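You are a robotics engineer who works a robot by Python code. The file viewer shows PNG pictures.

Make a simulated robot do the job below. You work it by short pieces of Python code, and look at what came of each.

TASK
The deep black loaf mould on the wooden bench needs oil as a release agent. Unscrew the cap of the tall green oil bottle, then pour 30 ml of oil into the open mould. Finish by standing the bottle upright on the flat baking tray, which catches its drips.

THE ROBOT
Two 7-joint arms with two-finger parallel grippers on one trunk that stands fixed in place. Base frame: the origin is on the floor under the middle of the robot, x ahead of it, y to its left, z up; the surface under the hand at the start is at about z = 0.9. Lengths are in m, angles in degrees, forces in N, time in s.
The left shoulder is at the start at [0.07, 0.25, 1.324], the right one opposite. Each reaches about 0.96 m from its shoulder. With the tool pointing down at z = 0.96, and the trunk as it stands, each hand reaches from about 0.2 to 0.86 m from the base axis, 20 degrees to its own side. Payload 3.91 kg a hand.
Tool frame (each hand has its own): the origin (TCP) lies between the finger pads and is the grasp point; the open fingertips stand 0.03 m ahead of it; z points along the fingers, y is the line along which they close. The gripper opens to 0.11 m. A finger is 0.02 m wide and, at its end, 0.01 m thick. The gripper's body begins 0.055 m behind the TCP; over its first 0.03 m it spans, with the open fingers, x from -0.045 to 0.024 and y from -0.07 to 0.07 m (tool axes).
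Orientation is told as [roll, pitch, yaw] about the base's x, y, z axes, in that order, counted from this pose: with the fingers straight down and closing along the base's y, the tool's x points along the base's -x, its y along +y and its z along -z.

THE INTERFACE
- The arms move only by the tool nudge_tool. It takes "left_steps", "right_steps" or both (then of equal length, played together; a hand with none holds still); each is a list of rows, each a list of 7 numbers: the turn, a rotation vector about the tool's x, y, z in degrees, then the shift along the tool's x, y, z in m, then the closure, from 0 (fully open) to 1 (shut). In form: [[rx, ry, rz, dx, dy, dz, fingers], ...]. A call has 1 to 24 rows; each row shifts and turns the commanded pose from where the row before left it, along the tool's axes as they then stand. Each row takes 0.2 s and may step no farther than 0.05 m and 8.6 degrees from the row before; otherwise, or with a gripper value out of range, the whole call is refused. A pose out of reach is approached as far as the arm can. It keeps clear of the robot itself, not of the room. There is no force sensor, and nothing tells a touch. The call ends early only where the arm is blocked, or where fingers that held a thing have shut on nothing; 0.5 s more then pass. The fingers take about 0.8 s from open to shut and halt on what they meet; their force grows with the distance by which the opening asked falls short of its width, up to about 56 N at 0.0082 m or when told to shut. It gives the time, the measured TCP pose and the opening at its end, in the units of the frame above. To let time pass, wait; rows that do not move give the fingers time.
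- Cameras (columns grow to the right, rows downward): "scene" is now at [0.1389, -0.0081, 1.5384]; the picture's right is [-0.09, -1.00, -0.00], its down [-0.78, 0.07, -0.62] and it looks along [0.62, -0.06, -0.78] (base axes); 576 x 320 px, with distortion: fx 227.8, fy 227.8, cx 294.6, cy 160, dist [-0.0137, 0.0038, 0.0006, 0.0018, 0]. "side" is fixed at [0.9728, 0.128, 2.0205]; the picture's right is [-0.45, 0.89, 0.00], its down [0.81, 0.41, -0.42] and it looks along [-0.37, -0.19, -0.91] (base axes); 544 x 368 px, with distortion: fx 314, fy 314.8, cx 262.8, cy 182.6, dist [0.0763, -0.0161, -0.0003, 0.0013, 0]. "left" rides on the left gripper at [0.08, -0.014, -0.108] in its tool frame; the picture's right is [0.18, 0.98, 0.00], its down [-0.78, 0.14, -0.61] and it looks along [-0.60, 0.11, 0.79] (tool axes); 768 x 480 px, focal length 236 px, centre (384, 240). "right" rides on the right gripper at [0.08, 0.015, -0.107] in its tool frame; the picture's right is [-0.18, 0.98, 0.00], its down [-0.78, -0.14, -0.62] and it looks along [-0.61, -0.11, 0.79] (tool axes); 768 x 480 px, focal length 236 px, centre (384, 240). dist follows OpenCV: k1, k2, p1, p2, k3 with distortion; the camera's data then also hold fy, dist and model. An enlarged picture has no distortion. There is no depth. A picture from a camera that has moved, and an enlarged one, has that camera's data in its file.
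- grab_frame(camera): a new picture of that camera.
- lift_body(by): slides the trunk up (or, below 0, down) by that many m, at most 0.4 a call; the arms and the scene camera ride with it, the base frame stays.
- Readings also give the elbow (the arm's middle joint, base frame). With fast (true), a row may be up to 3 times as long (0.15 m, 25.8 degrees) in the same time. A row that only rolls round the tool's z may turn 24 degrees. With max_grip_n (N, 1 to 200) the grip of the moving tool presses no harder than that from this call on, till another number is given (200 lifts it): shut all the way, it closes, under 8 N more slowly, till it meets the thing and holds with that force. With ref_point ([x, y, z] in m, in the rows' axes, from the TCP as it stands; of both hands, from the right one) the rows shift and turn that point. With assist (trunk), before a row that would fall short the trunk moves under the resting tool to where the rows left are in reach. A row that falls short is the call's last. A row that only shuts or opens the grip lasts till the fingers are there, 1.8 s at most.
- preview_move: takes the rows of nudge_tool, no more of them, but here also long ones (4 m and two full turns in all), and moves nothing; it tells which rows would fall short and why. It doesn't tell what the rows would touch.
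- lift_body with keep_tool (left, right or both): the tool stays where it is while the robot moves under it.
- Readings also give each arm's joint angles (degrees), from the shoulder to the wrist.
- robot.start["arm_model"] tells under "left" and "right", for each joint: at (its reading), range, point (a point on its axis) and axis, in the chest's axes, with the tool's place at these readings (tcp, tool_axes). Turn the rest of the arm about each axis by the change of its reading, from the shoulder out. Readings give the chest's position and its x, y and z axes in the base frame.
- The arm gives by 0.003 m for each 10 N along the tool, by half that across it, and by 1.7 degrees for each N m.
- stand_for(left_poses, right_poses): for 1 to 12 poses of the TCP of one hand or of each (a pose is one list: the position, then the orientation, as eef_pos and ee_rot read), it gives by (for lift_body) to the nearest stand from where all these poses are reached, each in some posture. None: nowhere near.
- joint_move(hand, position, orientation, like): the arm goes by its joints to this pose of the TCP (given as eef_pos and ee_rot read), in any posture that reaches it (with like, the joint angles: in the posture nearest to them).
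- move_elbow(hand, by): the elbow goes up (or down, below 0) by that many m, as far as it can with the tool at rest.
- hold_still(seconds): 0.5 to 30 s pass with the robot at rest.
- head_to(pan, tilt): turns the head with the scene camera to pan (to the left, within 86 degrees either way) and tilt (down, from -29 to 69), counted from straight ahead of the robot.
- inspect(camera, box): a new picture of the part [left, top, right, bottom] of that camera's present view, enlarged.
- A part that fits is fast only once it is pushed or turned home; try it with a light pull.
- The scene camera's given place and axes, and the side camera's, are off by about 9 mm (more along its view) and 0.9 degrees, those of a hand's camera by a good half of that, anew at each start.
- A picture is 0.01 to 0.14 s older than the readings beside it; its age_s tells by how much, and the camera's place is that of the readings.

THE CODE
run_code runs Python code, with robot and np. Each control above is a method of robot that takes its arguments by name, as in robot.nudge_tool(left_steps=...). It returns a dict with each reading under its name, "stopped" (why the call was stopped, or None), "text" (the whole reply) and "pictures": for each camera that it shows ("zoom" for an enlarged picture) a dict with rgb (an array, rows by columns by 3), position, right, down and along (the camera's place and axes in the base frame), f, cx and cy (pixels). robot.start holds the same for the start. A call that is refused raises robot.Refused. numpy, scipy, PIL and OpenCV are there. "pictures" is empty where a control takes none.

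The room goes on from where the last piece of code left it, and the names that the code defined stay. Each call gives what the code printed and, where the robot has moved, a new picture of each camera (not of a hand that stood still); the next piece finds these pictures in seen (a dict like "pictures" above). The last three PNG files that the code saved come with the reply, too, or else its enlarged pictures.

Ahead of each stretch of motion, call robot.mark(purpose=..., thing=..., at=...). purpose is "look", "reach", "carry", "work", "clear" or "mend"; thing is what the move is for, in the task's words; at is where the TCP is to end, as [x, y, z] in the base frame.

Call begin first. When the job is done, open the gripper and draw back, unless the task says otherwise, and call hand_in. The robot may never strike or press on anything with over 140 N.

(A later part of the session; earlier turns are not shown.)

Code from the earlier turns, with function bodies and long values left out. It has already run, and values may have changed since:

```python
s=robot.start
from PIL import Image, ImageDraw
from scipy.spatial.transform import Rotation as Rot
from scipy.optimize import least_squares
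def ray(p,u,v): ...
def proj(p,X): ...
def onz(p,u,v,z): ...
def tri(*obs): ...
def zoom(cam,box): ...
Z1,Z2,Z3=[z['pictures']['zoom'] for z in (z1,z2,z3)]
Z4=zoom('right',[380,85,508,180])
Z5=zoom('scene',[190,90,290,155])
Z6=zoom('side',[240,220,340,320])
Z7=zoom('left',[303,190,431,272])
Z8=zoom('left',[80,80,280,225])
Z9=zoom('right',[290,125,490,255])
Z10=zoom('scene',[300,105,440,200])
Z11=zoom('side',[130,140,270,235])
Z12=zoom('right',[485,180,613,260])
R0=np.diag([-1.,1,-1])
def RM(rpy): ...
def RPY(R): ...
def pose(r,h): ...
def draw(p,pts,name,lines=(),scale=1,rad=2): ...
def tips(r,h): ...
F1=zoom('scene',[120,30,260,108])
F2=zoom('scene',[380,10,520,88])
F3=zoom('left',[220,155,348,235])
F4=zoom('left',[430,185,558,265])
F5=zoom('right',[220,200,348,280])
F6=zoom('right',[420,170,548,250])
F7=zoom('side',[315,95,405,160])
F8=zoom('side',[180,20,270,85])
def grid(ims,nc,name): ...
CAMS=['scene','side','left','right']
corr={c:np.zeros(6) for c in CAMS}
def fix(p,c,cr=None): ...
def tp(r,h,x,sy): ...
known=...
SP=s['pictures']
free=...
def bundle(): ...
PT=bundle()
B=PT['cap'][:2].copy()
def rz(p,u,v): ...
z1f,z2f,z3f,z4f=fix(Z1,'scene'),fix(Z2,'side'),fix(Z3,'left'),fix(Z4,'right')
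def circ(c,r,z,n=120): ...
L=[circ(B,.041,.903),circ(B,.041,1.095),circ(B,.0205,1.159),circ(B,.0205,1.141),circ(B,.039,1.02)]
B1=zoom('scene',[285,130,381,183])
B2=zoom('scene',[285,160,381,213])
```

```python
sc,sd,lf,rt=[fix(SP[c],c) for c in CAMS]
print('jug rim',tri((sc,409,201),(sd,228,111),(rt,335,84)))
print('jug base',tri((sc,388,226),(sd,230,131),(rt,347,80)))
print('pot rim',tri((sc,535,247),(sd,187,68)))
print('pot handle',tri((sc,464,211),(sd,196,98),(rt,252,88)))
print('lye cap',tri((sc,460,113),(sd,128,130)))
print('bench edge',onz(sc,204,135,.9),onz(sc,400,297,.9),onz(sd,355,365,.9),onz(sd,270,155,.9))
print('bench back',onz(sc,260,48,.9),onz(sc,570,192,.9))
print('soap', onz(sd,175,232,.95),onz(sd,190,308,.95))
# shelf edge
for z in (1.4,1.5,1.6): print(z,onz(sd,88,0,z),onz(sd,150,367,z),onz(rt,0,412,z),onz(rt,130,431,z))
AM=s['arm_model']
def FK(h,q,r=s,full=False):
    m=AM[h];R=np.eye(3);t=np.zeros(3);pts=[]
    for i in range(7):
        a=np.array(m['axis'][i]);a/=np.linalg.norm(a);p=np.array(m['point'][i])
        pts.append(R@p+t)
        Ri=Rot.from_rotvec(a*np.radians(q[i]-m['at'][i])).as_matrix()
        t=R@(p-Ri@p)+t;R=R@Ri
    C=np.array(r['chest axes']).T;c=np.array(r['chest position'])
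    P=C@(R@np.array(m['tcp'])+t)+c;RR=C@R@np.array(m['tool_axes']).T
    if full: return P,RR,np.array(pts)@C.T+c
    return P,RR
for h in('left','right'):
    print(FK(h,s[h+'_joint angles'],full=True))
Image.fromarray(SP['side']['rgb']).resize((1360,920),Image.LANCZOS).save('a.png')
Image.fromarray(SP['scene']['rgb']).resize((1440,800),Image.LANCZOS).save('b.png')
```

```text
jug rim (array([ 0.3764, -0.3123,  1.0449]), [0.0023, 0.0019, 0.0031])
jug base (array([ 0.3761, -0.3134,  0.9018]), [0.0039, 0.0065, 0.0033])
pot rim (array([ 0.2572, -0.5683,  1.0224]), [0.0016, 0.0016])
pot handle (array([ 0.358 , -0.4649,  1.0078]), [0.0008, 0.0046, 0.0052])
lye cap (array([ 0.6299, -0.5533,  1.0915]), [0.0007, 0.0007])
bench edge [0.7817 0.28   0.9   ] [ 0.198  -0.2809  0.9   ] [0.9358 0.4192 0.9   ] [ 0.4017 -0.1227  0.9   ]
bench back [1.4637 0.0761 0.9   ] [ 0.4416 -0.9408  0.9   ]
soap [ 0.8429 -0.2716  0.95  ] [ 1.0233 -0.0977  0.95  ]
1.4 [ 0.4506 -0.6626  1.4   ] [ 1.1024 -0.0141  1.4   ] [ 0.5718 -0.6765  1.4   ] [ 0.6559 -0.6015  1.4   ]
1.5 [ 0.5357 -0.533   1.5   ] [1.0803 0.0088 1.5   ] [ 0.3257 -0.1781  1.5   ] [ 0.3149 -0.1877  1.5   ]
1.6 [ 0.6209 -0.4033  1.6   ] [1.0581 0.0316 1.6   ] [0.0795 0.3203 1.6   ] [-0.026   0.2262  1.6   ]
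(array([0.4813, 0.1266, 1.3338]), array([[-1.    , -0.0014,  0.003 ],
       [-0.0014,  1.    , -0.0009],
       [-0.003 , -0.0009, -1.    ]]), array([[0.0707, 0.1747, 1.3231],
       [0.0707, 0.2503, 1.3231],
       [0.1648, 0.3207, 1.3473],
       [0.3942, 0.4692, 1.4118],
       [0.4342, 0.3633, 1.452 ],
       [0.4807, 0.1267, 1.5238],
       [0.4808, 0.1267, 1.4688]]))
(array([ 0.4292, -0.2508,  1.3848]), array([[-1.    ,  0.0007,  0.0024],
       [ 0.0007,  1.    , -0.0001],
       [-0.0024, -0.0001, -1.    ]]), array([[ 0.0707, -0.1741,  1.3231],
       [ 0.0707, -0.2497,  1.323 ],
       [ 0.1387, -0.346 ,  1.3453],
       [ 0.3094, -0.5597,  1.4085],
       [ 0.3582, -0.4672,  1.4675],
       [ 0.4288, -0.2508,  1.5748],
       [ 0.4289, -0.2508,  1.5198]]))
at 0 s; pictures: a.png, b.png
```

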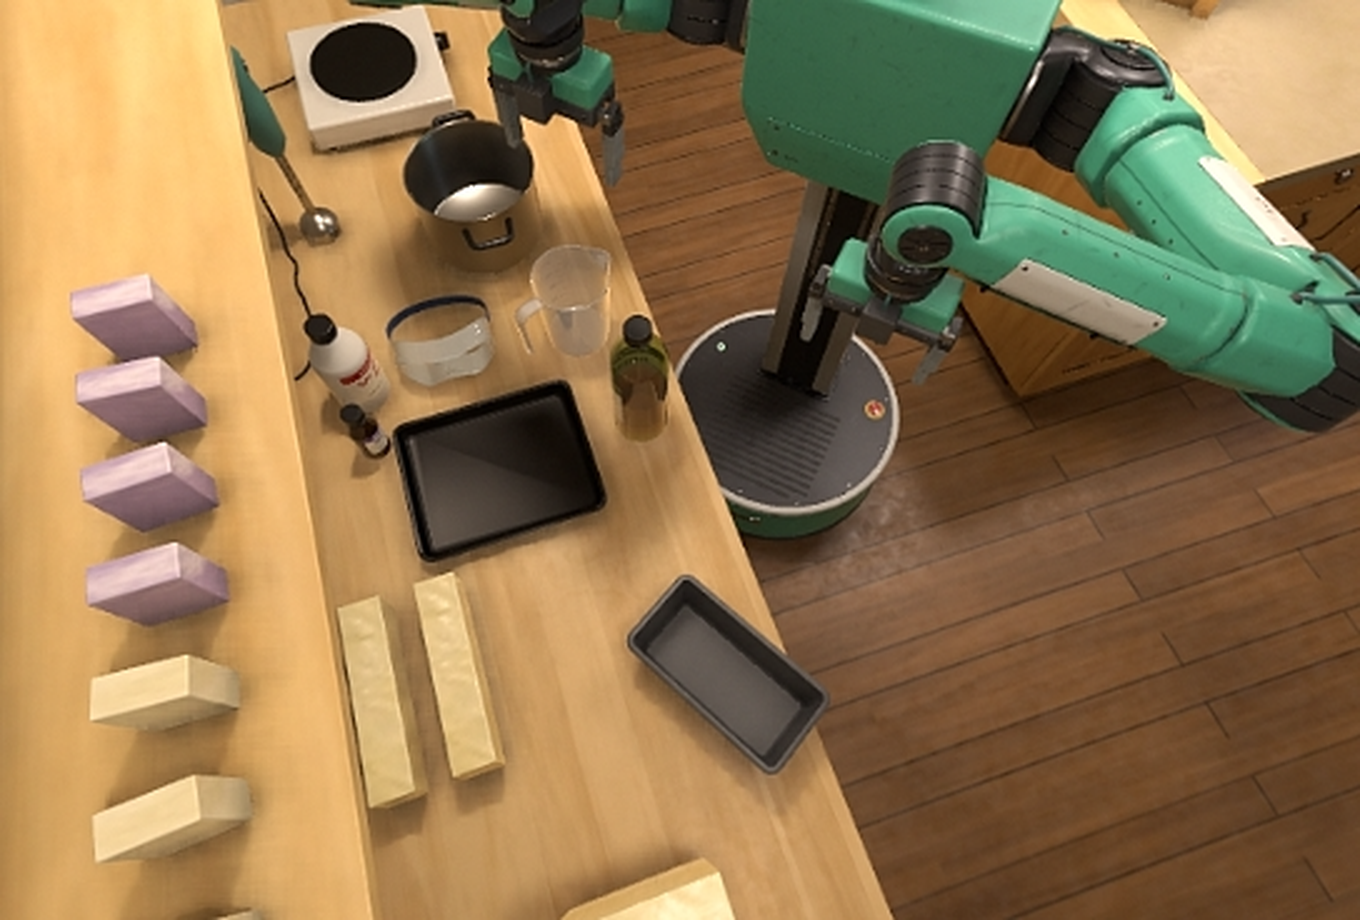

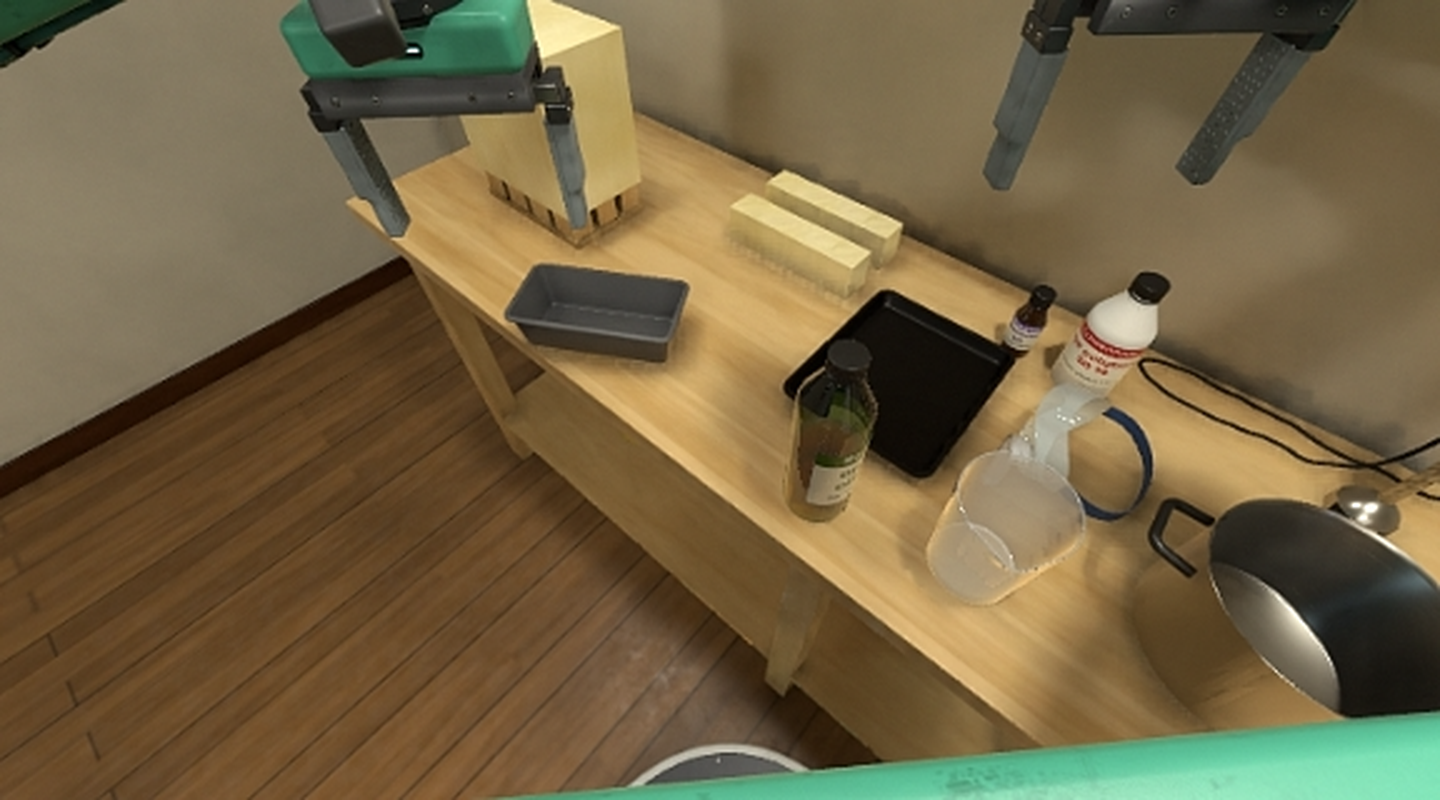

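```python
def IK(h,P,R,q0,r=s,w=0.02):
    rg=np.array(AM[h]['range'])
    def f(q):
        p,RR=FK(h,q,r);return np.r_[(p-P)*1000,np.degrees(Rot.from_matrix(RR@R.T).as_rotvec())*5,w*(q-q0)]
    o=least_squares(f,np.clip(q0,rg[:,0]+1.1,rg[:,1]-1.1),bounds=(rg[:,0]+1,rg[:,1]-1))
    return o.x,np.linalg.norm(o.fun[:6])
def rows_from(P,R,poses):
    out=[]
    for P2,R2,g in poses:
        out.append([float(x) for x in np.r_[np.degrees(Rot.from_matrix(R.T@R2).as_rotvec()),R.T@(P2-P),g]]);P,R=P2,R2
    return out
def slerp(R1,R2,t): return R1@Rot.from_rotvec(Rot.from_matrix(R1.T@R2).as_rotvec()*t).as_matrix()
def seg(P1,R1,P2,R2,n,g,ease=False):
    ts=np.arange(1,n+1)/n
    if ease: ts=0.35*ts+0.65*(1-np.cos(np.pi*ts))/2
    return [(P1+(P2-P1)*t,slerp(R1,R2,t),g) for t in ts]
def sim(h,poses,q0,r=s,every=3):
    q=np.array(q0,float)
    for i,(P,R,g) in enumerate(poses):
        q,e=IK(h,P,R,q,r)
        if i%every==every-1 or i==len(poses)-1:
            pts=FK(h,q,r,True)[2];print(i,np.round(P,3),np.round(q),round(e,1),'elb',np.round(pts[3],2),'wr',np.round(pts[5],2))
    return q
Pr,Rr=pose(s,'right');Pl,Rl=pose(s,'left')
for pit,yaw in((-70,0),(-70,15),(-90,0)):
    Rg=RM([0,pit,yaw]);Pg=np.r_[B,1.02];a=np.array([np.cos(np.radians(yaw)),np.sin(np.radians(yaw)),0])
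    Pp=Pg-a*0.10+[0,0,0.03]
    ps=seg(Pr,Rr,Pp,Rg,12,0)+seg(Pp,Rg,Pg,Rg,3,0)
    print(pit,yaw);sim('right',ps,s['right_joint angles'])
    print(robot.preview_move(right_steps=rows_from(Pr,Rr,ps))['text'])
```

```text
-70 0
2 [ 0.42  -0.225  1.3  ] [ 102.   57.  -71.  135.  -82.  102. -102.] 0.0 elb [ 0.3  -0.58  1.38] wr [ 0.36 -0.23  1.48]
5 [ 0.406 -0.199  1.216] [  76.   49.  -61.  143. -113.  108.  -97.] 39.5 elb [ 0.34 -0.54  1.27] wr [ 0.34 -0.19  1.39]
8 [ 0.392 -0.172  1.133] [  61.   39.  -82.  143. -163.  110.  -92.] 78.1 elb [ 0.36 -0.49  1.17] wr [ 0.31 -0.12  1.23]
11 [ 0.377 -0.145  1.05 ] [  98.    5. -146.  143. -163.  114.  -25.] 39.3 elb [ 0.47 -0.27  1.36] wr [ 0.23 -0.12  1.13]
14 [ 0.477 -0.145  1.02 ] [ 100.    9. -146.  132. -163.  102.  -30.] 41.1 elb [ 0.46 -0.3   1.38] wr [ 0.3  -0.11  1.11]
right hand would fall short: row 5, 6, 7, 8, 9, 10, 11, 12 (row 5: joint 4 at its end (1 is at the shoulder); short by 0.011 m and 2.0 degrees; another posture of the arm reaches the last pose; with assist the robot looks for a place from which the rows are in reach)
-70 15
2 [ 0.421 -0.232  1.3  ] [ 100.   60.  -70.  135.  -82.  100. -107.] 0.0 elb [ 0.28 -0.59  1.37] wr [ 0.36 -0.24  1.48]
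5 [ 0.408 -0.212  1.216] [  71.   56.  -54.  143. -110.   99. -109.] 40.8 elb [ 0.3  -0.57  1.26] wr [ 0.35 -0.23  1.39]
8 [ 0.394 -0.191  1.133] [  17.   34.  -27.  143. -160.   92. -142.] 88.6 elb [ 0.18 -0.47  1.01] wr [ 0.34 -0.22  1.23]
11 [ 0.381 -0.171  1.05 ] [ -28.   26.   -7.  143. -163.   38. -171.] 60.1 elb [-0.08 -0.42  0.99] wr [ 0.24 -0.27  1.1 ]
14 [ 0.477 -0.145  1.02 ] [ -11.   22.  -13.  134. -163.   47. -171.] 54.8 elb [ 0.02 -0.39  0.95] wr [ 0.32 -0.24  1.09]
right hand would fall short: row 5, 6, 7, 8, 9, 10, 11, 12 (row 5: joint 4 at its end (1 is at the shoulder); short by 0.011 m and 2.0 degrees; another posture of the arm reaches the last pose; with assist the robot looks for a place from which the rows are in reach)
-90 0
2 [ 0.42  -0.225  1.3  ] [ 102.   58.  -71.  138.  -87.  101. -101.] 0.0 elb [ 0.29 -0.58  1.38] wr [ 0.35 -0.23  1.48]
5 [ 0.406 -0.199  1.216] [  68.   44.  -55.  143. -127.  114. -102.] 64.9 elb [ 0.35 -0.51  1.22] wr [ 0.34 -0.18  1.37]
8 [ 0.392 -0.172  1.133] [ 105.   10. -146.  143. -163.  111.  -28.] 76.9 elb [ 0.46 -0.3   1.41] wr [ 0.26 -0.13  1.15]
11 [ 0.377 -0.145  1.05 ] [ 103.    3. -146.  142. -163.  114.  -24.] 110.9 elb [ 0.46 -0.26  1.4 ] wr [ 0.25 -0.11  1.14]
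14 [ 0.477 -0.145  1.02 ] [  98.    3. -146.  127. -163.  114.  -26.] 86.0 elb [ 0.47 -0.26  1.36] wr [ 0.31 -0.08  1.08]
right hand would fall short: row 5, 6, 7, 8, 9, 10, 11, 12, 14 (row 5: joint 4 at its end (1 is at the shoulder); short by 0.031 m and 8.0 degrees; another posture of the arm reaches the last pose; with assist the robot looks for a place from which the rows are in reach)
at 0 s; pictures: scene, side
```

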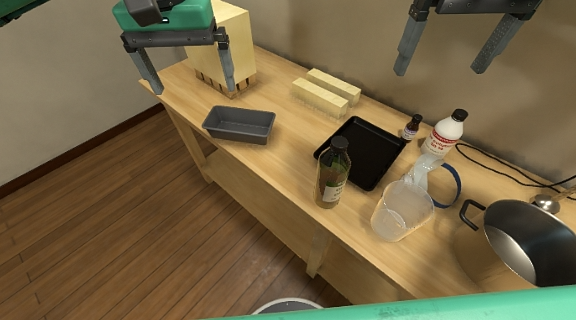

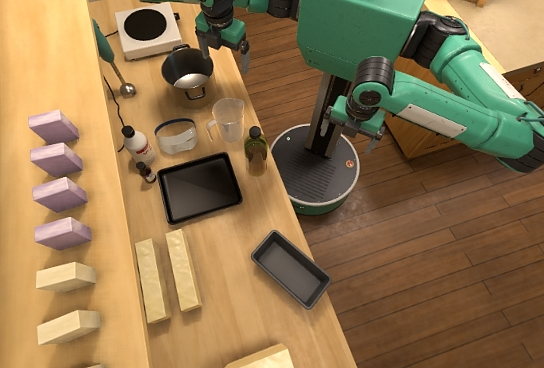

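```python
def Rz(a): return Rot.from_euler('z',a,degrees=True).as_matrix()
def Rside(yaw,down,camup):
    R=RM([0,-90+down,yaw]);return R@Rz(180) if camup else R
def hd(yaw): return np.array([np.cos(np.radians(yaw)),np.sin(np.radians(yaw)),0])
def Rax(a,deg): return Rot.from_rotvec(np.array(a)*np.radians(deg)).as_matrix()
rng=np.random.default_rng(0)
def allik(h,P,R,n=25,r=s):
    rg=np.array(AM[h]['range']);out=[]
    for i in range(n):
        q0=rg[:,0]+rng.random(7)*(rg[:,1]-rg[:,0]);q,e=IK(h,P,R,q0,r,w=0.001)
        if e<1: out.append((FK(h,q,r,True)[2][3],q))
    out.sort(key=lambda t:t[0][2])
    for e,q in out: print('   ',np.round(e,2),np.round(q))
M=(PT['mA']+PT['mB']+PT['mC']+PT['mD'])/4;T=(PT['T1']+PT['T2']+PT['T3']+PT['T4'])/4
print(M,T)
print('grasp');allik('left',np.r_[B,1.015],Rside(-45,15,False))
print('pour');allik('left',np.array([.815,.28,1.025]),Rax(hd(-10),80)@Rside(-10,15,False))
print('tray');allik('left',np.r_[T[:2],1.02],Rside(-45,15,False))
```

```text
[0.7781 0.1315 0.9717] [ 0.6524 -0.2966  0.9217]
grasp
    [0.21 0.31 0.95] [ 19.  11. -61. 112. -11. -42.  33.]
    [0.01 0.09 0.96] [-13. -22. -28. 112.  15. -44. -41.]
    [0.01 0.09 0.96] [-13. -22. -28. 112.  15. -44. -41.]
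    [0.01 0.09 0.96] [-13. -22. -28. 112.  15. -44. -41.]
    [0.27 0.34 0.99] [ 30.  16. -73. 112. -17. -45.  52.]
    [0.41 0.35 1.13] [  60.   16. -104.  112.  -22.  -56.   89.]
    [0.45 0.31 1.2 ] [  74.   12. -117.  112.  -22.  -62.  106.]
    [0.46 0.28 1.26] [  82.    6. -126.  112.  -20.  -65.  117.]
    [0.47 0.21 1.33] [  93.   -3. -137.  112.  163.   70.  -48.]
pour
    [0.26 0.27 0.97] [ 25.   3.  -1.  77. 163.  16. 119.]
    [0.26 0.31 0.98] [ 26.   9.  -9.  77. 152.  19. 139.]
    [0.27 0.18 0.98] [  27.  -11.   17.   77. -163.   16.   66.]
    [0.27 0.18 0.98] [  27.  -11.   17.   77. -163.   16.   66.]
    [0.28 0.39 1.01] [ 31.  22. -29.  77. 140.  28. 171.]
    [0.28 0.39 1.01] [ 31.  22. -29.  77. 140.  28. 171.]
    [0.29 0.11 1.02] [  33.  -22.   35.   77. -144.   23.   29.]
    [0.29 0.11 1.02] [  33.  -22.   35.   77. -144.   23.   29.]
    [0.29 0.42 1.03] [ 35.  27. -39.  77. -41. -32.   1.]
    [0.33 0.47 1.11] [ 48.  36. -66.  77. -38. -42.  21.]
    [0.36 0.48 1.17] [ 63.  38. -90.  77. -33. -50.  35.]
    [0.36 0.48 1.18] [ 64.  38. -93.  77. -33. -51.  37.]
    [0.39 0.47 1.24] [  76.   36. -114.   77.  153.   56. -131.]
    [0.43 0.43 1.3 ] [  89.   28. -138.   77.  -18.  -61.   64.]
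    [0.45 0.11 1.32] [ 92. -22. 145.  77.  22. -59. 127.]
    [0.44 0.4  1.32] [  92.   24. -146.   77.  -15.  -63.   70.]
tray
    [0.26 0.09 1.01] [ 29. -22. -39.  67.   4. -27.  -1.]
    [0.26 0.09 1.01] [ 29. -22. -39.  67.   4. -27.  -1.]
    [0.26 0.09 1.01] [ 29. -22. -39.  67.   4. -27.  -1.]
    [0.26 0.09 1.01] [ 29. -22. -39.  67.   4. -27.  -1.]
    [0.27 0.1  1.01] [ 30. -20. -42.  67.   3. -27.   4.]
    [0.28 0.1  1.01] [ 31. -20. -43.  67.   2. -27.   6.]
    [0.28 0.11 1.01] [ 32. -18. -46.  67.   1. -27.  11.]
    [0.31 0.13 1.02] [ 36. -15. -52.  67.  -1. -27.  22.]
    [0.36 0.17 1.06] [ 47.  -9. -70.  67.  -8. -28.  50.]
    [0.38 0.18 1.08] [ 52.  -8. -77.  67. -10. -29.  62.]
    [0.38 0.18 1.08] [ 52.  -8. -77.  67. -10. -29.  62.]
    [0.45 0.15 1.25] [  80.  -12. -119.   67.  -13.  -36.  119.]
at 0 s; pictures: none, as the robot has not moved
```

```python
YG=-45;RG=Rside(YG,15,False);PG=np.r_[B,1.022]-hd(YG)*0.007
Ppre=PG-hd(YG)*0.105+[0,0,0.028]
q0=np.array(s['left_joint angles'])
for seed in ([30,16,-73,125,-17,-45,52],[45,25,-85,125,-25,-55,65],[15,20,-55,125,-25,-45,35]):
    qp,e=IK('left',Ppre,RG,np.array(seed,float));print('goal',np.round(qp),e)
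    for t in np.linspace(0,1,11):
        P,R,pts=FK('left',q0+(qp-q0)*t,full=True);print(round(t,1),np.round(P,3),'z',np.round(R[:,2],2),'y',np.round(R[:,1],2),'elb',np.round(pts[3],2),'wr',np.round(pts[5],2),'dB',round(np.linalg.norm((P+R[:,2]*.03)[:2]-B),3))
Pc=np.r_[B,1.1745]
ps=[(Pr+(Pc-Pr)*t,RM([0,0,-270*t]),0) for t in np.arange(1,16)/15]
sim('right',ps,s['right_joint angles'])
for tot in(260,270,280,290,300):
    ps=[(Pr+(Pc-Pr)*t,RM([0,0,-tot*t]),0) for t in np.arange(1,16)/15]
    print(tot,robot.preview_move(right_steps=rows_from(Pr,Rr,ps))['text'])
```

```text
goal [ 25.  27. -74. 132. -19. -52.  51.] 0.0013093711225099427
0.0 [0.481 0.127 1.334] z [ 0. -0. -1.] y [-0.  1. -0.] elb [0.39 0.47 1.41] wr [0.48 0.13 1.52] dB 0.272
0.1 [0.457 0.065 1.283] z [-0.17 -0.27 -0.95] y [-0.24  0.94 -0.23] elb [0.41 0.46 1.37] wr [0.49 0.12 1.46] dB 0.204
0.2 [0.426 0.009 1.254] z [-0.33 -0.51 -0.79] y [-0.54  0.79 -0.29] elb [0.41 0.46 1.32] wr [0.49 0.11 1.4 ] dB 0.152
0.3 [ 0.399 -0.037  1.242] z [-0.43 -0.71 -0.55] y [-0.8   0.59 -0.14] elb [0.41 0.45 1.27] wr [0.48 0.1  1.35] dB 0.126
0.4 [ 0.383 -0.073  1.242] z [-0.43 -0.86 -0.28] y [-0.9   0.39  0.19] elb [0.4  0.45 1.22] wr [0.46 0.09 1.3 ] dB 0.117
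0.5 [ 0.381 -0.096  1.244] z [-0.32 -0.95 -0.02] y [-0.77  0.25  0.58] elb [0.39 0.44 1.18] wr [0.44 0.08 1.25] dB 0.108
0.6 [ 0.392 -0.108  1.237] z [-0.12 -0.98  0.17] y [-0.42  0.2   0.89] elb [0.37 0.44 1.13] wr [0.41 0.08 1.2 ] dB 0.089
0.7 [ 0.408 -0.11   1.214] z [ 0.14 -0.96  0.24] y [0.05 0.25 0.97] elb [0.34 0.43 1.09] wr [0.38 0.07 1.17] dB 0.065
0.8 [ 0.421 -0.102  1.172] z [ 0.4  -0.9   0.18] y [0.49 0.37 0.79] elb [0.31 0.43 1.05] wr [0.35 0.07 1.14] dB 0.047
0.9 [ 0.42  -0.087  1.115] z [ 0.59 -0.81 -0.  ] y [0.73 0.54 0.42] elb [0.27 0.42 1.02] wr [0.31 0.07 1.12] dB 0.052
1.0 [ 0.398 -0.066  1.05 ] z [ 0.68 -0.68 -0.26] y [ 0.71  0.71 -0.  ] elb [0.23 0.42 0.99] wr [0.27 0.06 1.1 ] dB 0.083
goal [ 40.  29. -88. 132. -23. -57.  67.] 0.000756663606413394
0.0 [0.481 0.127 1.334] z [ 0. -0. -1.] y [-0.  1. -0.] elb [0.39 0.47 1.41] wr [0.48 0.13 1.52] dB 0.272
0.1 [0.46  0.067 1.284] z [-0.15 -0.26 -0.95] y [-0.27  0.94 -0.21] elb [0.4  0.47 1.37] wr [0.49 0.12 1.47] dB 0.206
0.2 [0.433 0.012 1.253] z [-0.29 -0.5  -0.82] y [-0.58  0.77 -0.26] elb [0.41 0.46 1.34] wr [0.49 0.11 1.41] dB 0.152
0.3 [ 0.408 -0.035  1.237] z [-0.38 -0.7  -0.61] y [-0.84  0.54 -0.09] elb [0.41 0.46 1.3 ] wr [0.48 0.1  1.35] dB 0.121
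0.4 [ 0.391 -0.071  1.232] z [-0.39 -0.85 -0.36] y [-0.92  0.31  0.25] elb [0.41 0.45 1.26] wr [0.47 0.09 1.3 ] dB 0.109
0.5 [ 0.387 -0.097  1.229] z [-0.29 -0.95 -0.13] y [-0.75  0.15  0.64] elb [0.4  0.45 1.22] wr [0.44 0.08 1.25] dB 0.101
0.6 [ 0.394 -0.112  1.219] z [-0.11 -0.99  0.05] y [-0.37  0.09  0.92] elb [0.39 0.45 1.18] wr [0.42 0.08 1.21] dB 0.087
0.7 [ 0.406 -0.115  1.197] z [ 0.12 -0.98  0.13] y [0.12 0.14 0.98] elb [0.37 0.44 1.14] wr [0.38 0.07 1.17] dB 0.068
0.8 [ 0.416 -0.108  1.16 ] z [ 0.36 -0.93  0.09] y [0.55 0.29 0.78] elb [0.35 0.44 1.11] wr [0.35 0.07 1.14] dB 0.051
0.9 [ 0.415 -0.091  1.109] z [ 0.56 -0.83 -0.04] y [0.76 0.5  0.41] elb [0.33 0.43 1.08] wr [0.31 0.07 1.12] dB 0.054
1.0 [ 0.398 -0.066  1.05 ] z [ 0.68 -0.68 -0.26] y [ 0.71  0.71 -0.  ] elb [0.3  0.43 1.05] wr [0.27 0.06 1.1 ] dB 0.083
goal [ 13.  23. -62. 132. -13. -49.  35.] 0.0020566584060768235
0.0 [0.481 0.127 1.334] z [ 0. -0. -1.] y [-0.  1. -0.] elb [0.39 0.47 1.41] wr [0.48 0.13 1.52] dB 0.272
0.1 [0.453 0.062 1.283] z [-0.19 -0.28 -0.94] y [-0.2   0.95 -0.24] elb [0.41 0.46 1.36] wr [0.49 0.11 1.46] dB 0.201
0.2 [0.418 0.004 1.256] z [-0.37 -0.52 -0.77] y [-0.49  0.81 -0.32] elb [0.42 0.45 1.31] wr [0.49 0.1  1.4 ] dB 0.151
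0.3 [ 0.388 -0.043  1.249] z [-0.48 -0.72 -0.5 ] y [-0.75  0.63 -0.19] elb [0.41 0.45 1.25] wr [0.48 0.09 1.34] dB 0.132
0.4 [ 0.372 -0.077  1.255] z [-0.48 -0.86 -0.19] y [-0.88  0.46  0.13] elb [0.4  0.44 1.2 ] wr [0.46 0.09 1.29] dB 0.127
0.5 [ 0.373 -0.098  1.261] z [-0.35 -0.93  0.1 ] y [-0.78  0.35  0.52] elb [0.38 0.43 1.14] wr [0.44 0.08 1.24] dB 0.116
0.6 [ 0.389 -0.108  1.256] z [-0.11 -0.95  0.29] y [-0.46  0.31  0.83] elb [0.35 0.42 1.09] wr [0.41 0.07 1.2 ] dB 0.092
0.7 [ 0.41  -0.107  1.232] z [ 0.17 -0.92  0.34] y [-0.01  0.35  0.94] elb [0.31 0.41 1.05] wr [0.38 0.07 1.17] dB 0.063
0.8 [ 0.426 -0.098  1.186] z [ 0.44 -0.86  0.25] y [0.43 0.45 0.78] elb [0.27 0.41 1.01] wr [0.34 0.07 1.14] dB 0.044
0.9 [ 0.425 -0.084  1.122] z [ 0.63 -0.78  0.03] y [0.7  0.58 0.43] elb [0.22 0.4  0.98] wr [0.31 0.06 1.12] dB 0.051
1.0 [ 0.398 -0.066  1.05 ] z [ 0.68 -0.68 -0.26] y [ 0.71  0.71 -0.  ] elb [0.16 0.39 0.96] wr [0.27 0.06 1.1 ] dB 0.083
2 [ 0.443 -0.231  1.341] [109.  53. -78. 119. -66. 107. -55.] 0.0 elb [ 0.31 -0.56  1.41] wr [ 0.44 -0.23  1.53]
5 [ 0.452 -0.209  1.3  ] [110.  51. -86. 120. -69. 100.  -0.] 0.0 elb [ 0.32 -0.55  1.42] wr [ 0.45 -0.21  1.49]
8 [ 0.46  -0.188  1.258] [111.  48. -94. 121. -72.  93.  55.] 0.0 elb [ 0.33 -0.54  1.42] wr [ 0.46 -0.19  1.45]
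11 [ 0.469 -0.167  1.216] [ 110.   45. -100.  121.  -75.   86.  110.] 0.0 elb [ 0.35 -0.52  1.42] wr [ 0.47 -0.17  1.41]
14 [ 0.477 -0.145  1.174] [ 109.   41. -106.  120.  -79.   80.  166.] 0.0 elb [ 0.37 -0.5   1.42] wr [ 0.48 -0.15  1.36]
260 every row is in reach
270 every row is in reach
280 every row is in reach
290 every row is in reach
300 right hand would fall short: row 15 (row 15: joint 3, 7 at its end (1 is at the shoulder); short by 0.005 m and 5.0 degrees; another posture of the arm reaches the last pose; with assist the robot looks for a place from which the rows are in reach)
at 0 s; pictures: scene, side
```

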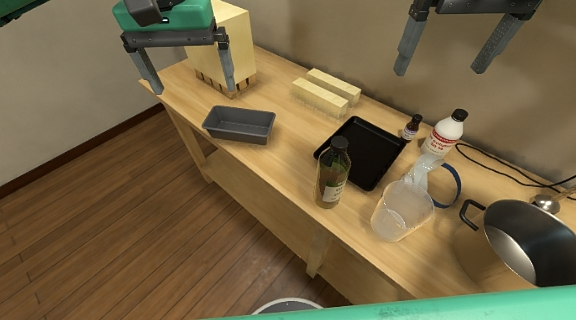

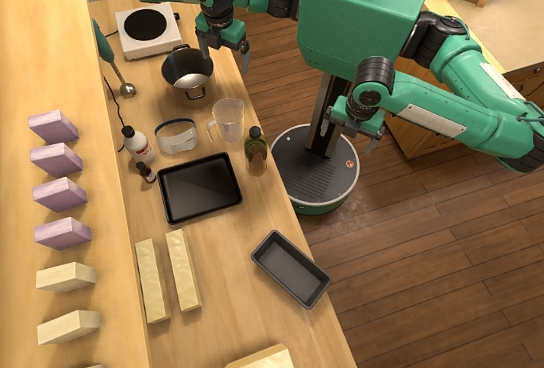

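```python
HP=np.array([[x,y,z] for x in(-.01,.01) for y in(-.072,-.055,.055,.072) for z in(.03,0,-.03,-.055)]+[[x,y,-.055] for x in(-.045,.024) for y in(-.07,0,.07)]+[[.111,0,-.114],[.096,0,-.095]])
def clr(P,R):
    X=P+HP@R.T;rr=np.linalg.norm(X[:,:2]-B,axis=1)
    prof=np.array([[.041,z] for z in np.arange(.9,1.096,.005)]+[[.041-.022*t,1.095+.04*t] for t in np.linspace(0,1,8)]+[[.019,1.15],[.019,1.16]])
    return np.min(np.hypot(np.maximum(rr[:,None]-prof[:,0],0),X[:,2:3]-prof[:,1]))
for yaw in(-45,-55):
  for back,up in((.14,.04),(.15,.07),(.16,.04)):
    Rg=Rside(yaw,15,False);Pp=np.r_[B,1.022]-hd(yaw)*back+[0,0,up]
    qp,e=IK('left',Pp,Rg,np.array([40,25,-82,125,-25,-55,60.]))
    print(yaw,back,up,np.round(Pp,3),np.round(qp),round(e,2),np.round([clr(*FK('left',q0+(qp-q0)*t)) for t in np.linspace(.5,1,11)],3))
```

```text
-45 0.14 0.04 [ 0.378 -0.046  1.062] [ 34.  32. -85. 137. -23. -58.  62.] 0.0 [0.048 0.044 0.047 0.054 0.056 0.056 0.056 0.047 0.052 0.057 0.081]
-45 0.15 0.07 [ 0.371 -0.039  1.092] [ 37.  32. -84. 141. -20. -62.  60.] 0.0 [0.07  0.068 0.066 0.068 0.073 0.075 0.078 0.069 0.07  0.072 0.09 ]
-45 0.16 0.04 [ 0.364 -0.032  1.062] [ 33.  34. -85. 139. -25. -58.  62.] 0.0 [0.049 0.05  0.056 0.061 0.063 0.065 0.066 0.061 0.065 0.074 0.099]
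-55 0.14 0.04 [ 0.397 -0.031  1.062] [ 42.  39. -86. 135. -14. -42.  62.] 0.0 [0.054 0.05  0.053 0.057 0.057 0.058 0.058 0.056 0.059 0.061 0.081]
-55 0.15 0.07 [ 0.391 -0.023  1.092] [ 45.  41. -85. 139. -10. -45.  61.] 0.0 [0.073 0.068 0.067 0.07  0.076 0.079 0.08  0.075 0.076 0.076 0.09 ]
-55 0.16 0.04 [ 0.386 -0.014  1.062] [ 41.  43. -86. 137. -16. -41.  63.] 0.0 [0.059 0.059 0.064 0.065 0.065 0.069 0.07  0.07  0.071 0.078 0.099]
at 0 s; pictures: none, as the robot has not moved
```

```python
Ppre=np.r_[B,1.022]-hd(YG)*.15+[0,0,.07]
qp,e=IK('left',Ppre,RG,np.array([40,25,-82,125,-25,-55,60.]))
robot.mark(purpose='reach',thing='tall green oil bottle',at=[float(x) for x in PG])
r=robot.joint_move(hand='left',position=[float(x) for x in Ppre],orientation=[0,-75,YG],like=[float(x) for x in qp])
print(r['text'])
```

```text
clock: 5.1
left_eef_pos: [0.372, -0.0394, 1.0909]
left_ee_rot: [0.8, -75.1, -45.7]
left_gripper_width: 0.1099
left_joint angles: [59.4, 30.5, -105.5, 141.3, -23.7, -70.3, 81.5]
left_elbow: [0.373, 0.4371, 1.1363]
right_eef_pos: [0.4334, -0.2524, 1.3843]
right_ee_rot: [0.1, 0.0, 0.0]
right_gripper_width: 0.11
right_joint angles: [108.0, 53.4, -69.1, 116.7, -62.3, 115.2, -108.2]
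right_elbow: [0.3096, -0.5632, 1.4114]
trunk travel left (down, up): [-0.759, 0.181]
chest position: [0.0034, -0.0013, 1.3241]
chest axes: [[1.0, 0.0, -0.0032], [0.0, 1.0, 0.0008], [0.0032, -0.0008, 1.0]]
head pan, tilt: [-5.1, 51.4]
at 5 s; pictures: scene, left, side
```

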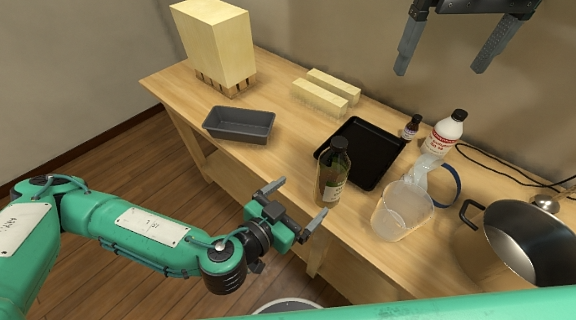

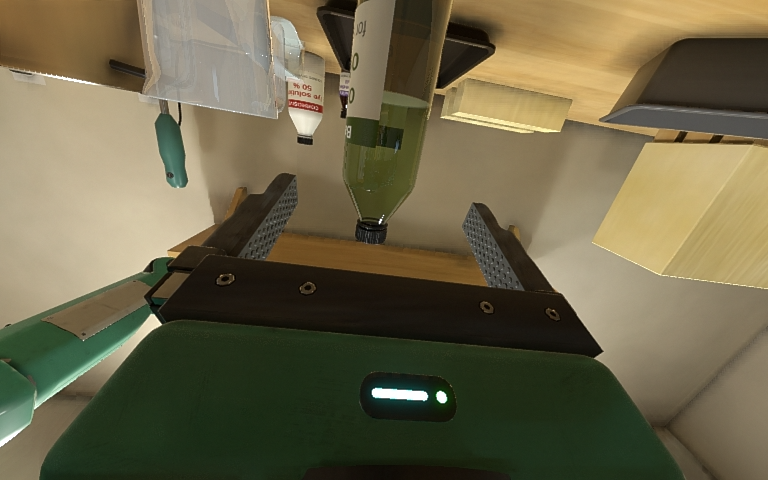

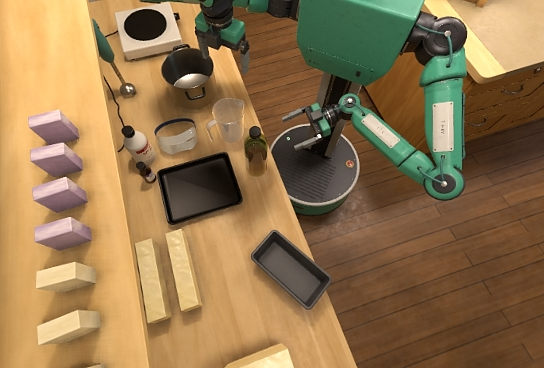

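```python
r1=r;S1=dict(seen)
G1=zoom('left',[312,172,440,252]);G2=zoom('left',[328,62,456,142]);G3=zoom('left',[335,0,463,80]);G4=zoom('left',[320,125,448,205])
L=[circ(B,.0407,.903),circ(B,.0407,1.095),circ(B,.019,1.16),circ(B,.019,1.143),circ(B,.0395,1.009)]
draw(fix(G1,'left'),[],'a.png',L,scale=2);draw(fix(G2,'left'),[],'b.png',L,scale=2);draw(fix(G3,'left'),[],'c.png',L,scale=2)
```

```text
at 5 s; pictures: a.png, b.png, c.png
```

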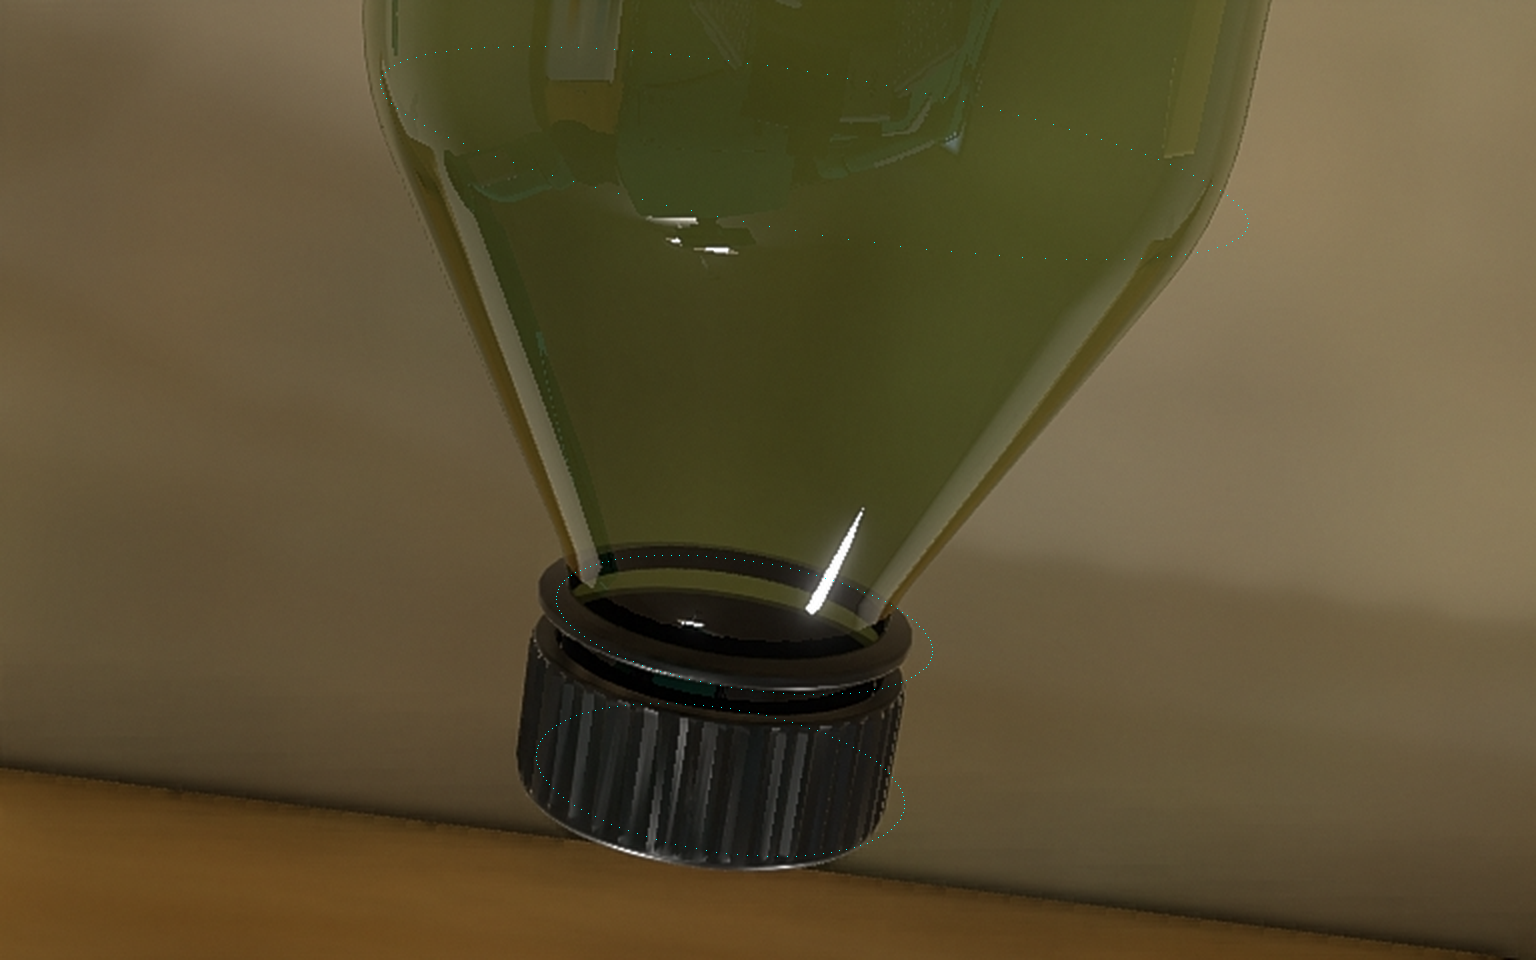

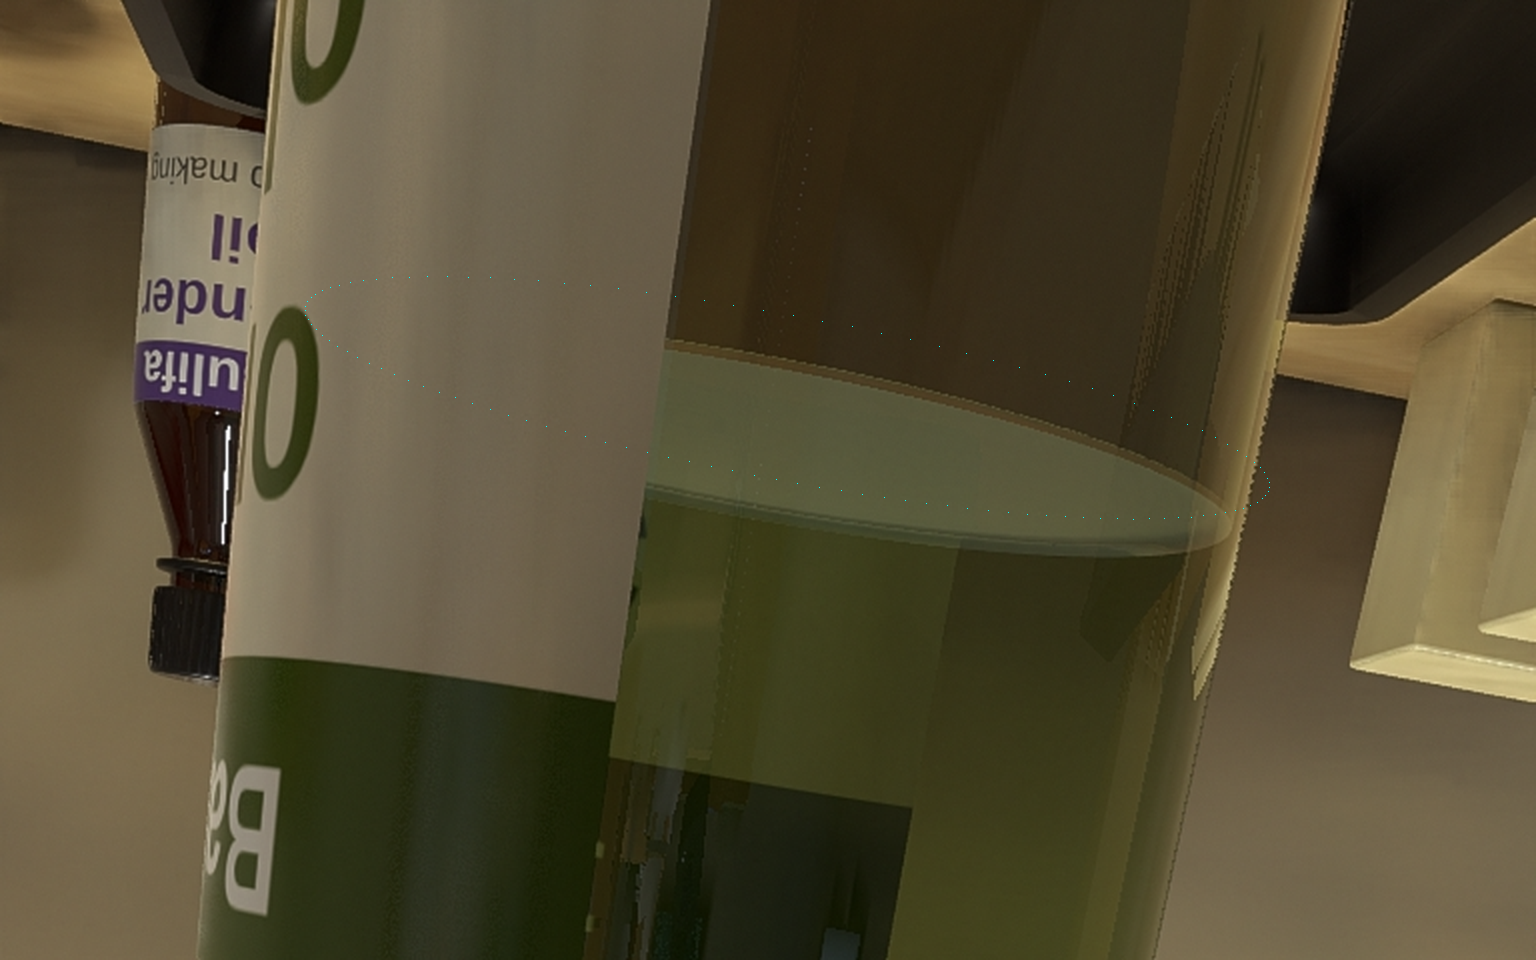

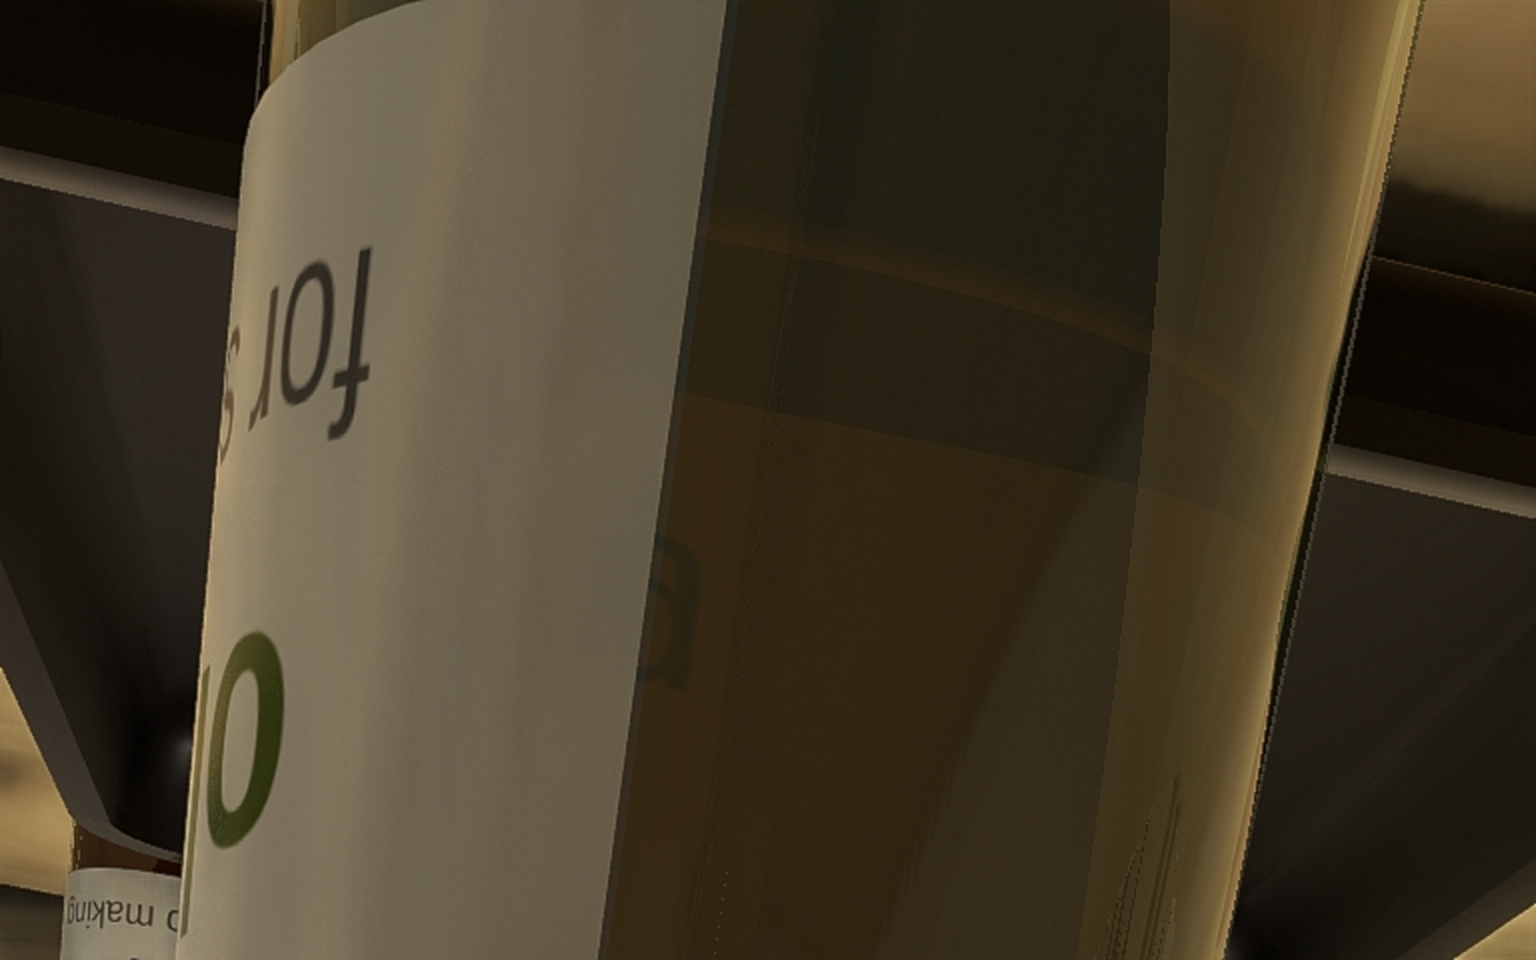

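```python
free['cap'].append(('left',G1,351,403.5))
PT=bundle();B=PT['cap'][:2].copy()
g1=fix(G1,'left');g2=fix(G2,'left');g3=fix(G3,'left')
for nm,g,pl in (('L',g1,[(363,5),(366,70),(385,140),(430,245),(500,410),(568,562),(539,592),(535,632),(517,760)]),('R',g1,[(1272,2),(1243,140),(1217,210),(1172,282),(1040,440),(893,608),(912,638),(903,678),(884,810)]),
   ('m',g2,[(273,10),(235,490),(197,950),(1350,10),(1255,470),(1158,950)]),('b',g3,[(257,60),(178,950),(1425,5),(1227,950)])):
    print(nm,[tuple(float(x) for x in rz(g,u/2,v/2)) for u,v in pl])
def oncyl(p,u,v,r,far=False,c=None):
    c=B if c is None else c
    o,d=ray(p,u,v);a=d[:2]@d[:2];b=(o[:2]-c)@d[:2];cc=(o[:2]-c)@(o[:2]-c)-r*r
    t=(-b+(1 if far else -1)*np.sqrt(b*b-a*cc))/a;return o+t*d
print('level near',[oncyl(g2,u/2,v/2,.0395)[2] for u,v in((700,341),(700,352),(900,380),(900,391))])
print('level far',[oncyl(g2,u/2,v/2,.0395,True)[2] for u,v in((700,494),(700,508),(950,531),(950,546))])
print('end',rz(g2,1233/2,527/2),rz(g2,1243/2,529/2))
print('label',[oncyl(g2,u/2,v/2,.0407)[2] for u,v in((610,700),(400,667))])
print('cap near',[oncyl(g1,u/2,v/2,.019)[2] for u,v in((718,686),(714,718),(692,863))])
```

```text
scene [-0.7111  0.0872 -0.8435] [ 0.0061 -0.0028  0.0048]
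side [-0.1921  0.2111 -0.009 ] [-0.0016  0.004   0.0166]
left [-0.2366 -0.5478  0.3408] [-0.0007  0.0041  0.0074]
right [ 0.4421  0.5892 -0.1106] [ 0.0023 -0.0018 -0.0003]
rms 0.7874236656900719 2.783475374417538
cap [ 0.4758 -0.1452  1.1609] [0.0009, 0.0004, 0.0007, 0.0009, 0.0012]
mA [0.6944 0.0348 0.9712] [0.0007, 0.0012, 0.0009, 0.0004]
mB [0.7526 0.255  0.9699] [0.0007, 0.0004, 0.0004, 0.0008]
mC [0.8567 0.2274 0.9703] [0.0003, 0.0008, 0.0012, 0.0007]
mD [0.7983 0.0075 0.9721] [0.0002, 0.0001, 0.0003]
T1 [ 0.4779 -0.2784  0.9206] [0.0009, 0.0021, 0.0013]
T2 [ 0.633  -0.1246  0.9204] [0.0004, 0.0006, 0.0008, 0.0007]
T3 [ 0.8228 -0.3143  0.9209] [0.0023, 0.0011, 0.0003, 0.0014]
T4 [ 0.6646 -0.4679  0.9242] [0.0024, 0.0024, 0.0008, 0.0007]
lav [ 0.6983 -0.4857  1.016 ] [0.0015, 0.0007, 0.0013]
mCf [0.8425 0.2179 0.9056] [0.0008, 0.0005, 0.0006, 0.0008]
bench [1.1656 0.6548 0.9019] [0.0006, 0.0006]
L [(-0.0419, 1.0874), (-0.0412, 1.0931), (-0.0389, 1.0991), (-0.0339, 1.1084), (-0.0258, 1.1235), (-0.0175, 1.138), (-0.0199, 1.1415), (-0.0199, 1.1457), (-0.0201, 1.1596)]
R [(0.0392, 1.0742), (0.0392, 1.0865), (0.0382, 1.0932), (0.0354, 1.1005), (0.0261, 1.118), (0.0149, 1.1376), (0.0173, 1.1403), (0.0171, 1.1446), (0.0176, 1.1591)]
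m [(-0.0431, 0.9896), (-0.0428, 1.0217), (-0.0426, 1.0562), (0.0386, 0.9764), (0.0388, 1.0072), (0.0391, 1.0431)]
b [(-0.0426, 0.9487), (-0.0427, 1.0022), (0.0387, 0.9325), (0.0388, 0.9891)]
level near [np.float64(1.010913197991412), np.float64(1.011558753170321), np.float64(1.01095249812188), np.float64(1.0115948177896303)]
level far [np.float64(1.0103925930538133), np.float64(1.0115273849599486), np.float64(1.0100975055918098), np.float64(1.0113206793706244)]
end (0.038, np.float64(1.0113)) (0.0388, np.float64(1.0114))
label [np.float64(1.0338688947747219), np.float64(1.0337108127875945)]
cap near [np.float64(1.1417863280339557), np.float64(1.1450191360217987), np.float64(1.1601271771745476)]
at 5 s; pictures: none, as the robot has not moved
```

```python
CMD={'left':(Ppre.copy(),RG.copy()),'right':pose(r,'right')}
def go(left=None,right=None,preview=False,**kw):
    global r
    a={}
    if left is not None: a['left_steps']=rows_from(*CMD['left'],left)
    if right is not None: a['right_steps']=rows_from(*CMD['right'],right)
    if preview: return robot.preview_move(**a)['text']
    r=robot.nudge_tool(**a,**kw)
    if left is not None: CMD['left']=(left[-1][0].copy(),left[-1][1].copy())
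    if right is not None: CMD['right']=(right[-1][0].copy(),right[-1][1].copy())
    if r['stopped']: print('STOPPED',r['stopped'])
    return r
def st():
    print('t',r['clock'],'chest',r['chest position'])
    for h in('left','right'):
        P,R=pose(r,h);print(h,P,r[h+'_ee_rot'],'w',r[h+'_gripper_width'],'err',P-CMD[h][0],np.round(np.degrees(Rot.from_matrix(R@CMD[h][1].T).as_rotvec()),2),'\n   q',r[h+'_joint angles'],'elb',r[h+'_elbow'])
def L3(v): return [round(float(x),4) for x in v]
def ease(n):
    ts=np.arange(1,n+1)/n;return 0.3*ts+0.7*(1-np.cos(np.pi*ts))/2
def bez(pts,t):
    pts=[np.array(p,float) for p in pts]
    while len(pts)>1: pts=[a+(b-a)*t for a,b in zip(pts,pts[1:])]
    return pts[0]
PG=np.r_[B,1.022]-hd(YG)*0.007-RG[:,1]*0.0015
lp=[(bez([Ppre,PG-hd(YG)*.08,PG],t),RG,0) for t in ease(11)]+[(PG,RG,0)]+[(PG,RG,1)]*6
Pr0=CMD['right'][0];Pa=np.r_[B,1.215]
NR=33
rpath=[(bez([Pr0,np.r_[B,1.33],Pa],(i+1)/NR),RM([0,0,-8.35*(i+1)]),0.3) for i in range(NR)]
print(go(lp,rpath[:18],preview=True))
robot.mark(purpose='reach',thing='tall green oil bottle',at=L3(PG))
go(lp,rpath[:18],max_grip_n=42);st()
```

```text
every row is in reach
t 9.1 chest [0.0052, -0.0001, 1.3237]
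left [ 0.4708 -0.1408  1.0231] [0.5, -74.8, -45.3] w 0.0803 err [0.001  0.0005 0.0011] [0.23 0.05 0.18] 
   q [59.3, 17.3, -102.3, 114.9, -21.4, -57.5, 86.7] elb [0.4006, 0.3514, 1.1236]
right [ 0.4682 -0.1653  1.3054] [0.1, 0.0, -150.3] w 0.0767 err [ 0.0011  0.002  -0.0016] [-0.09 -0.05 -0.  ] 
   q [126.9, 42.7, -105.6, 117.1, -61.9, 87.4, 40.4] elb [0.3177, -0.5077, 1.5016]
at 9 s; pictures: scene, right, left, side
```

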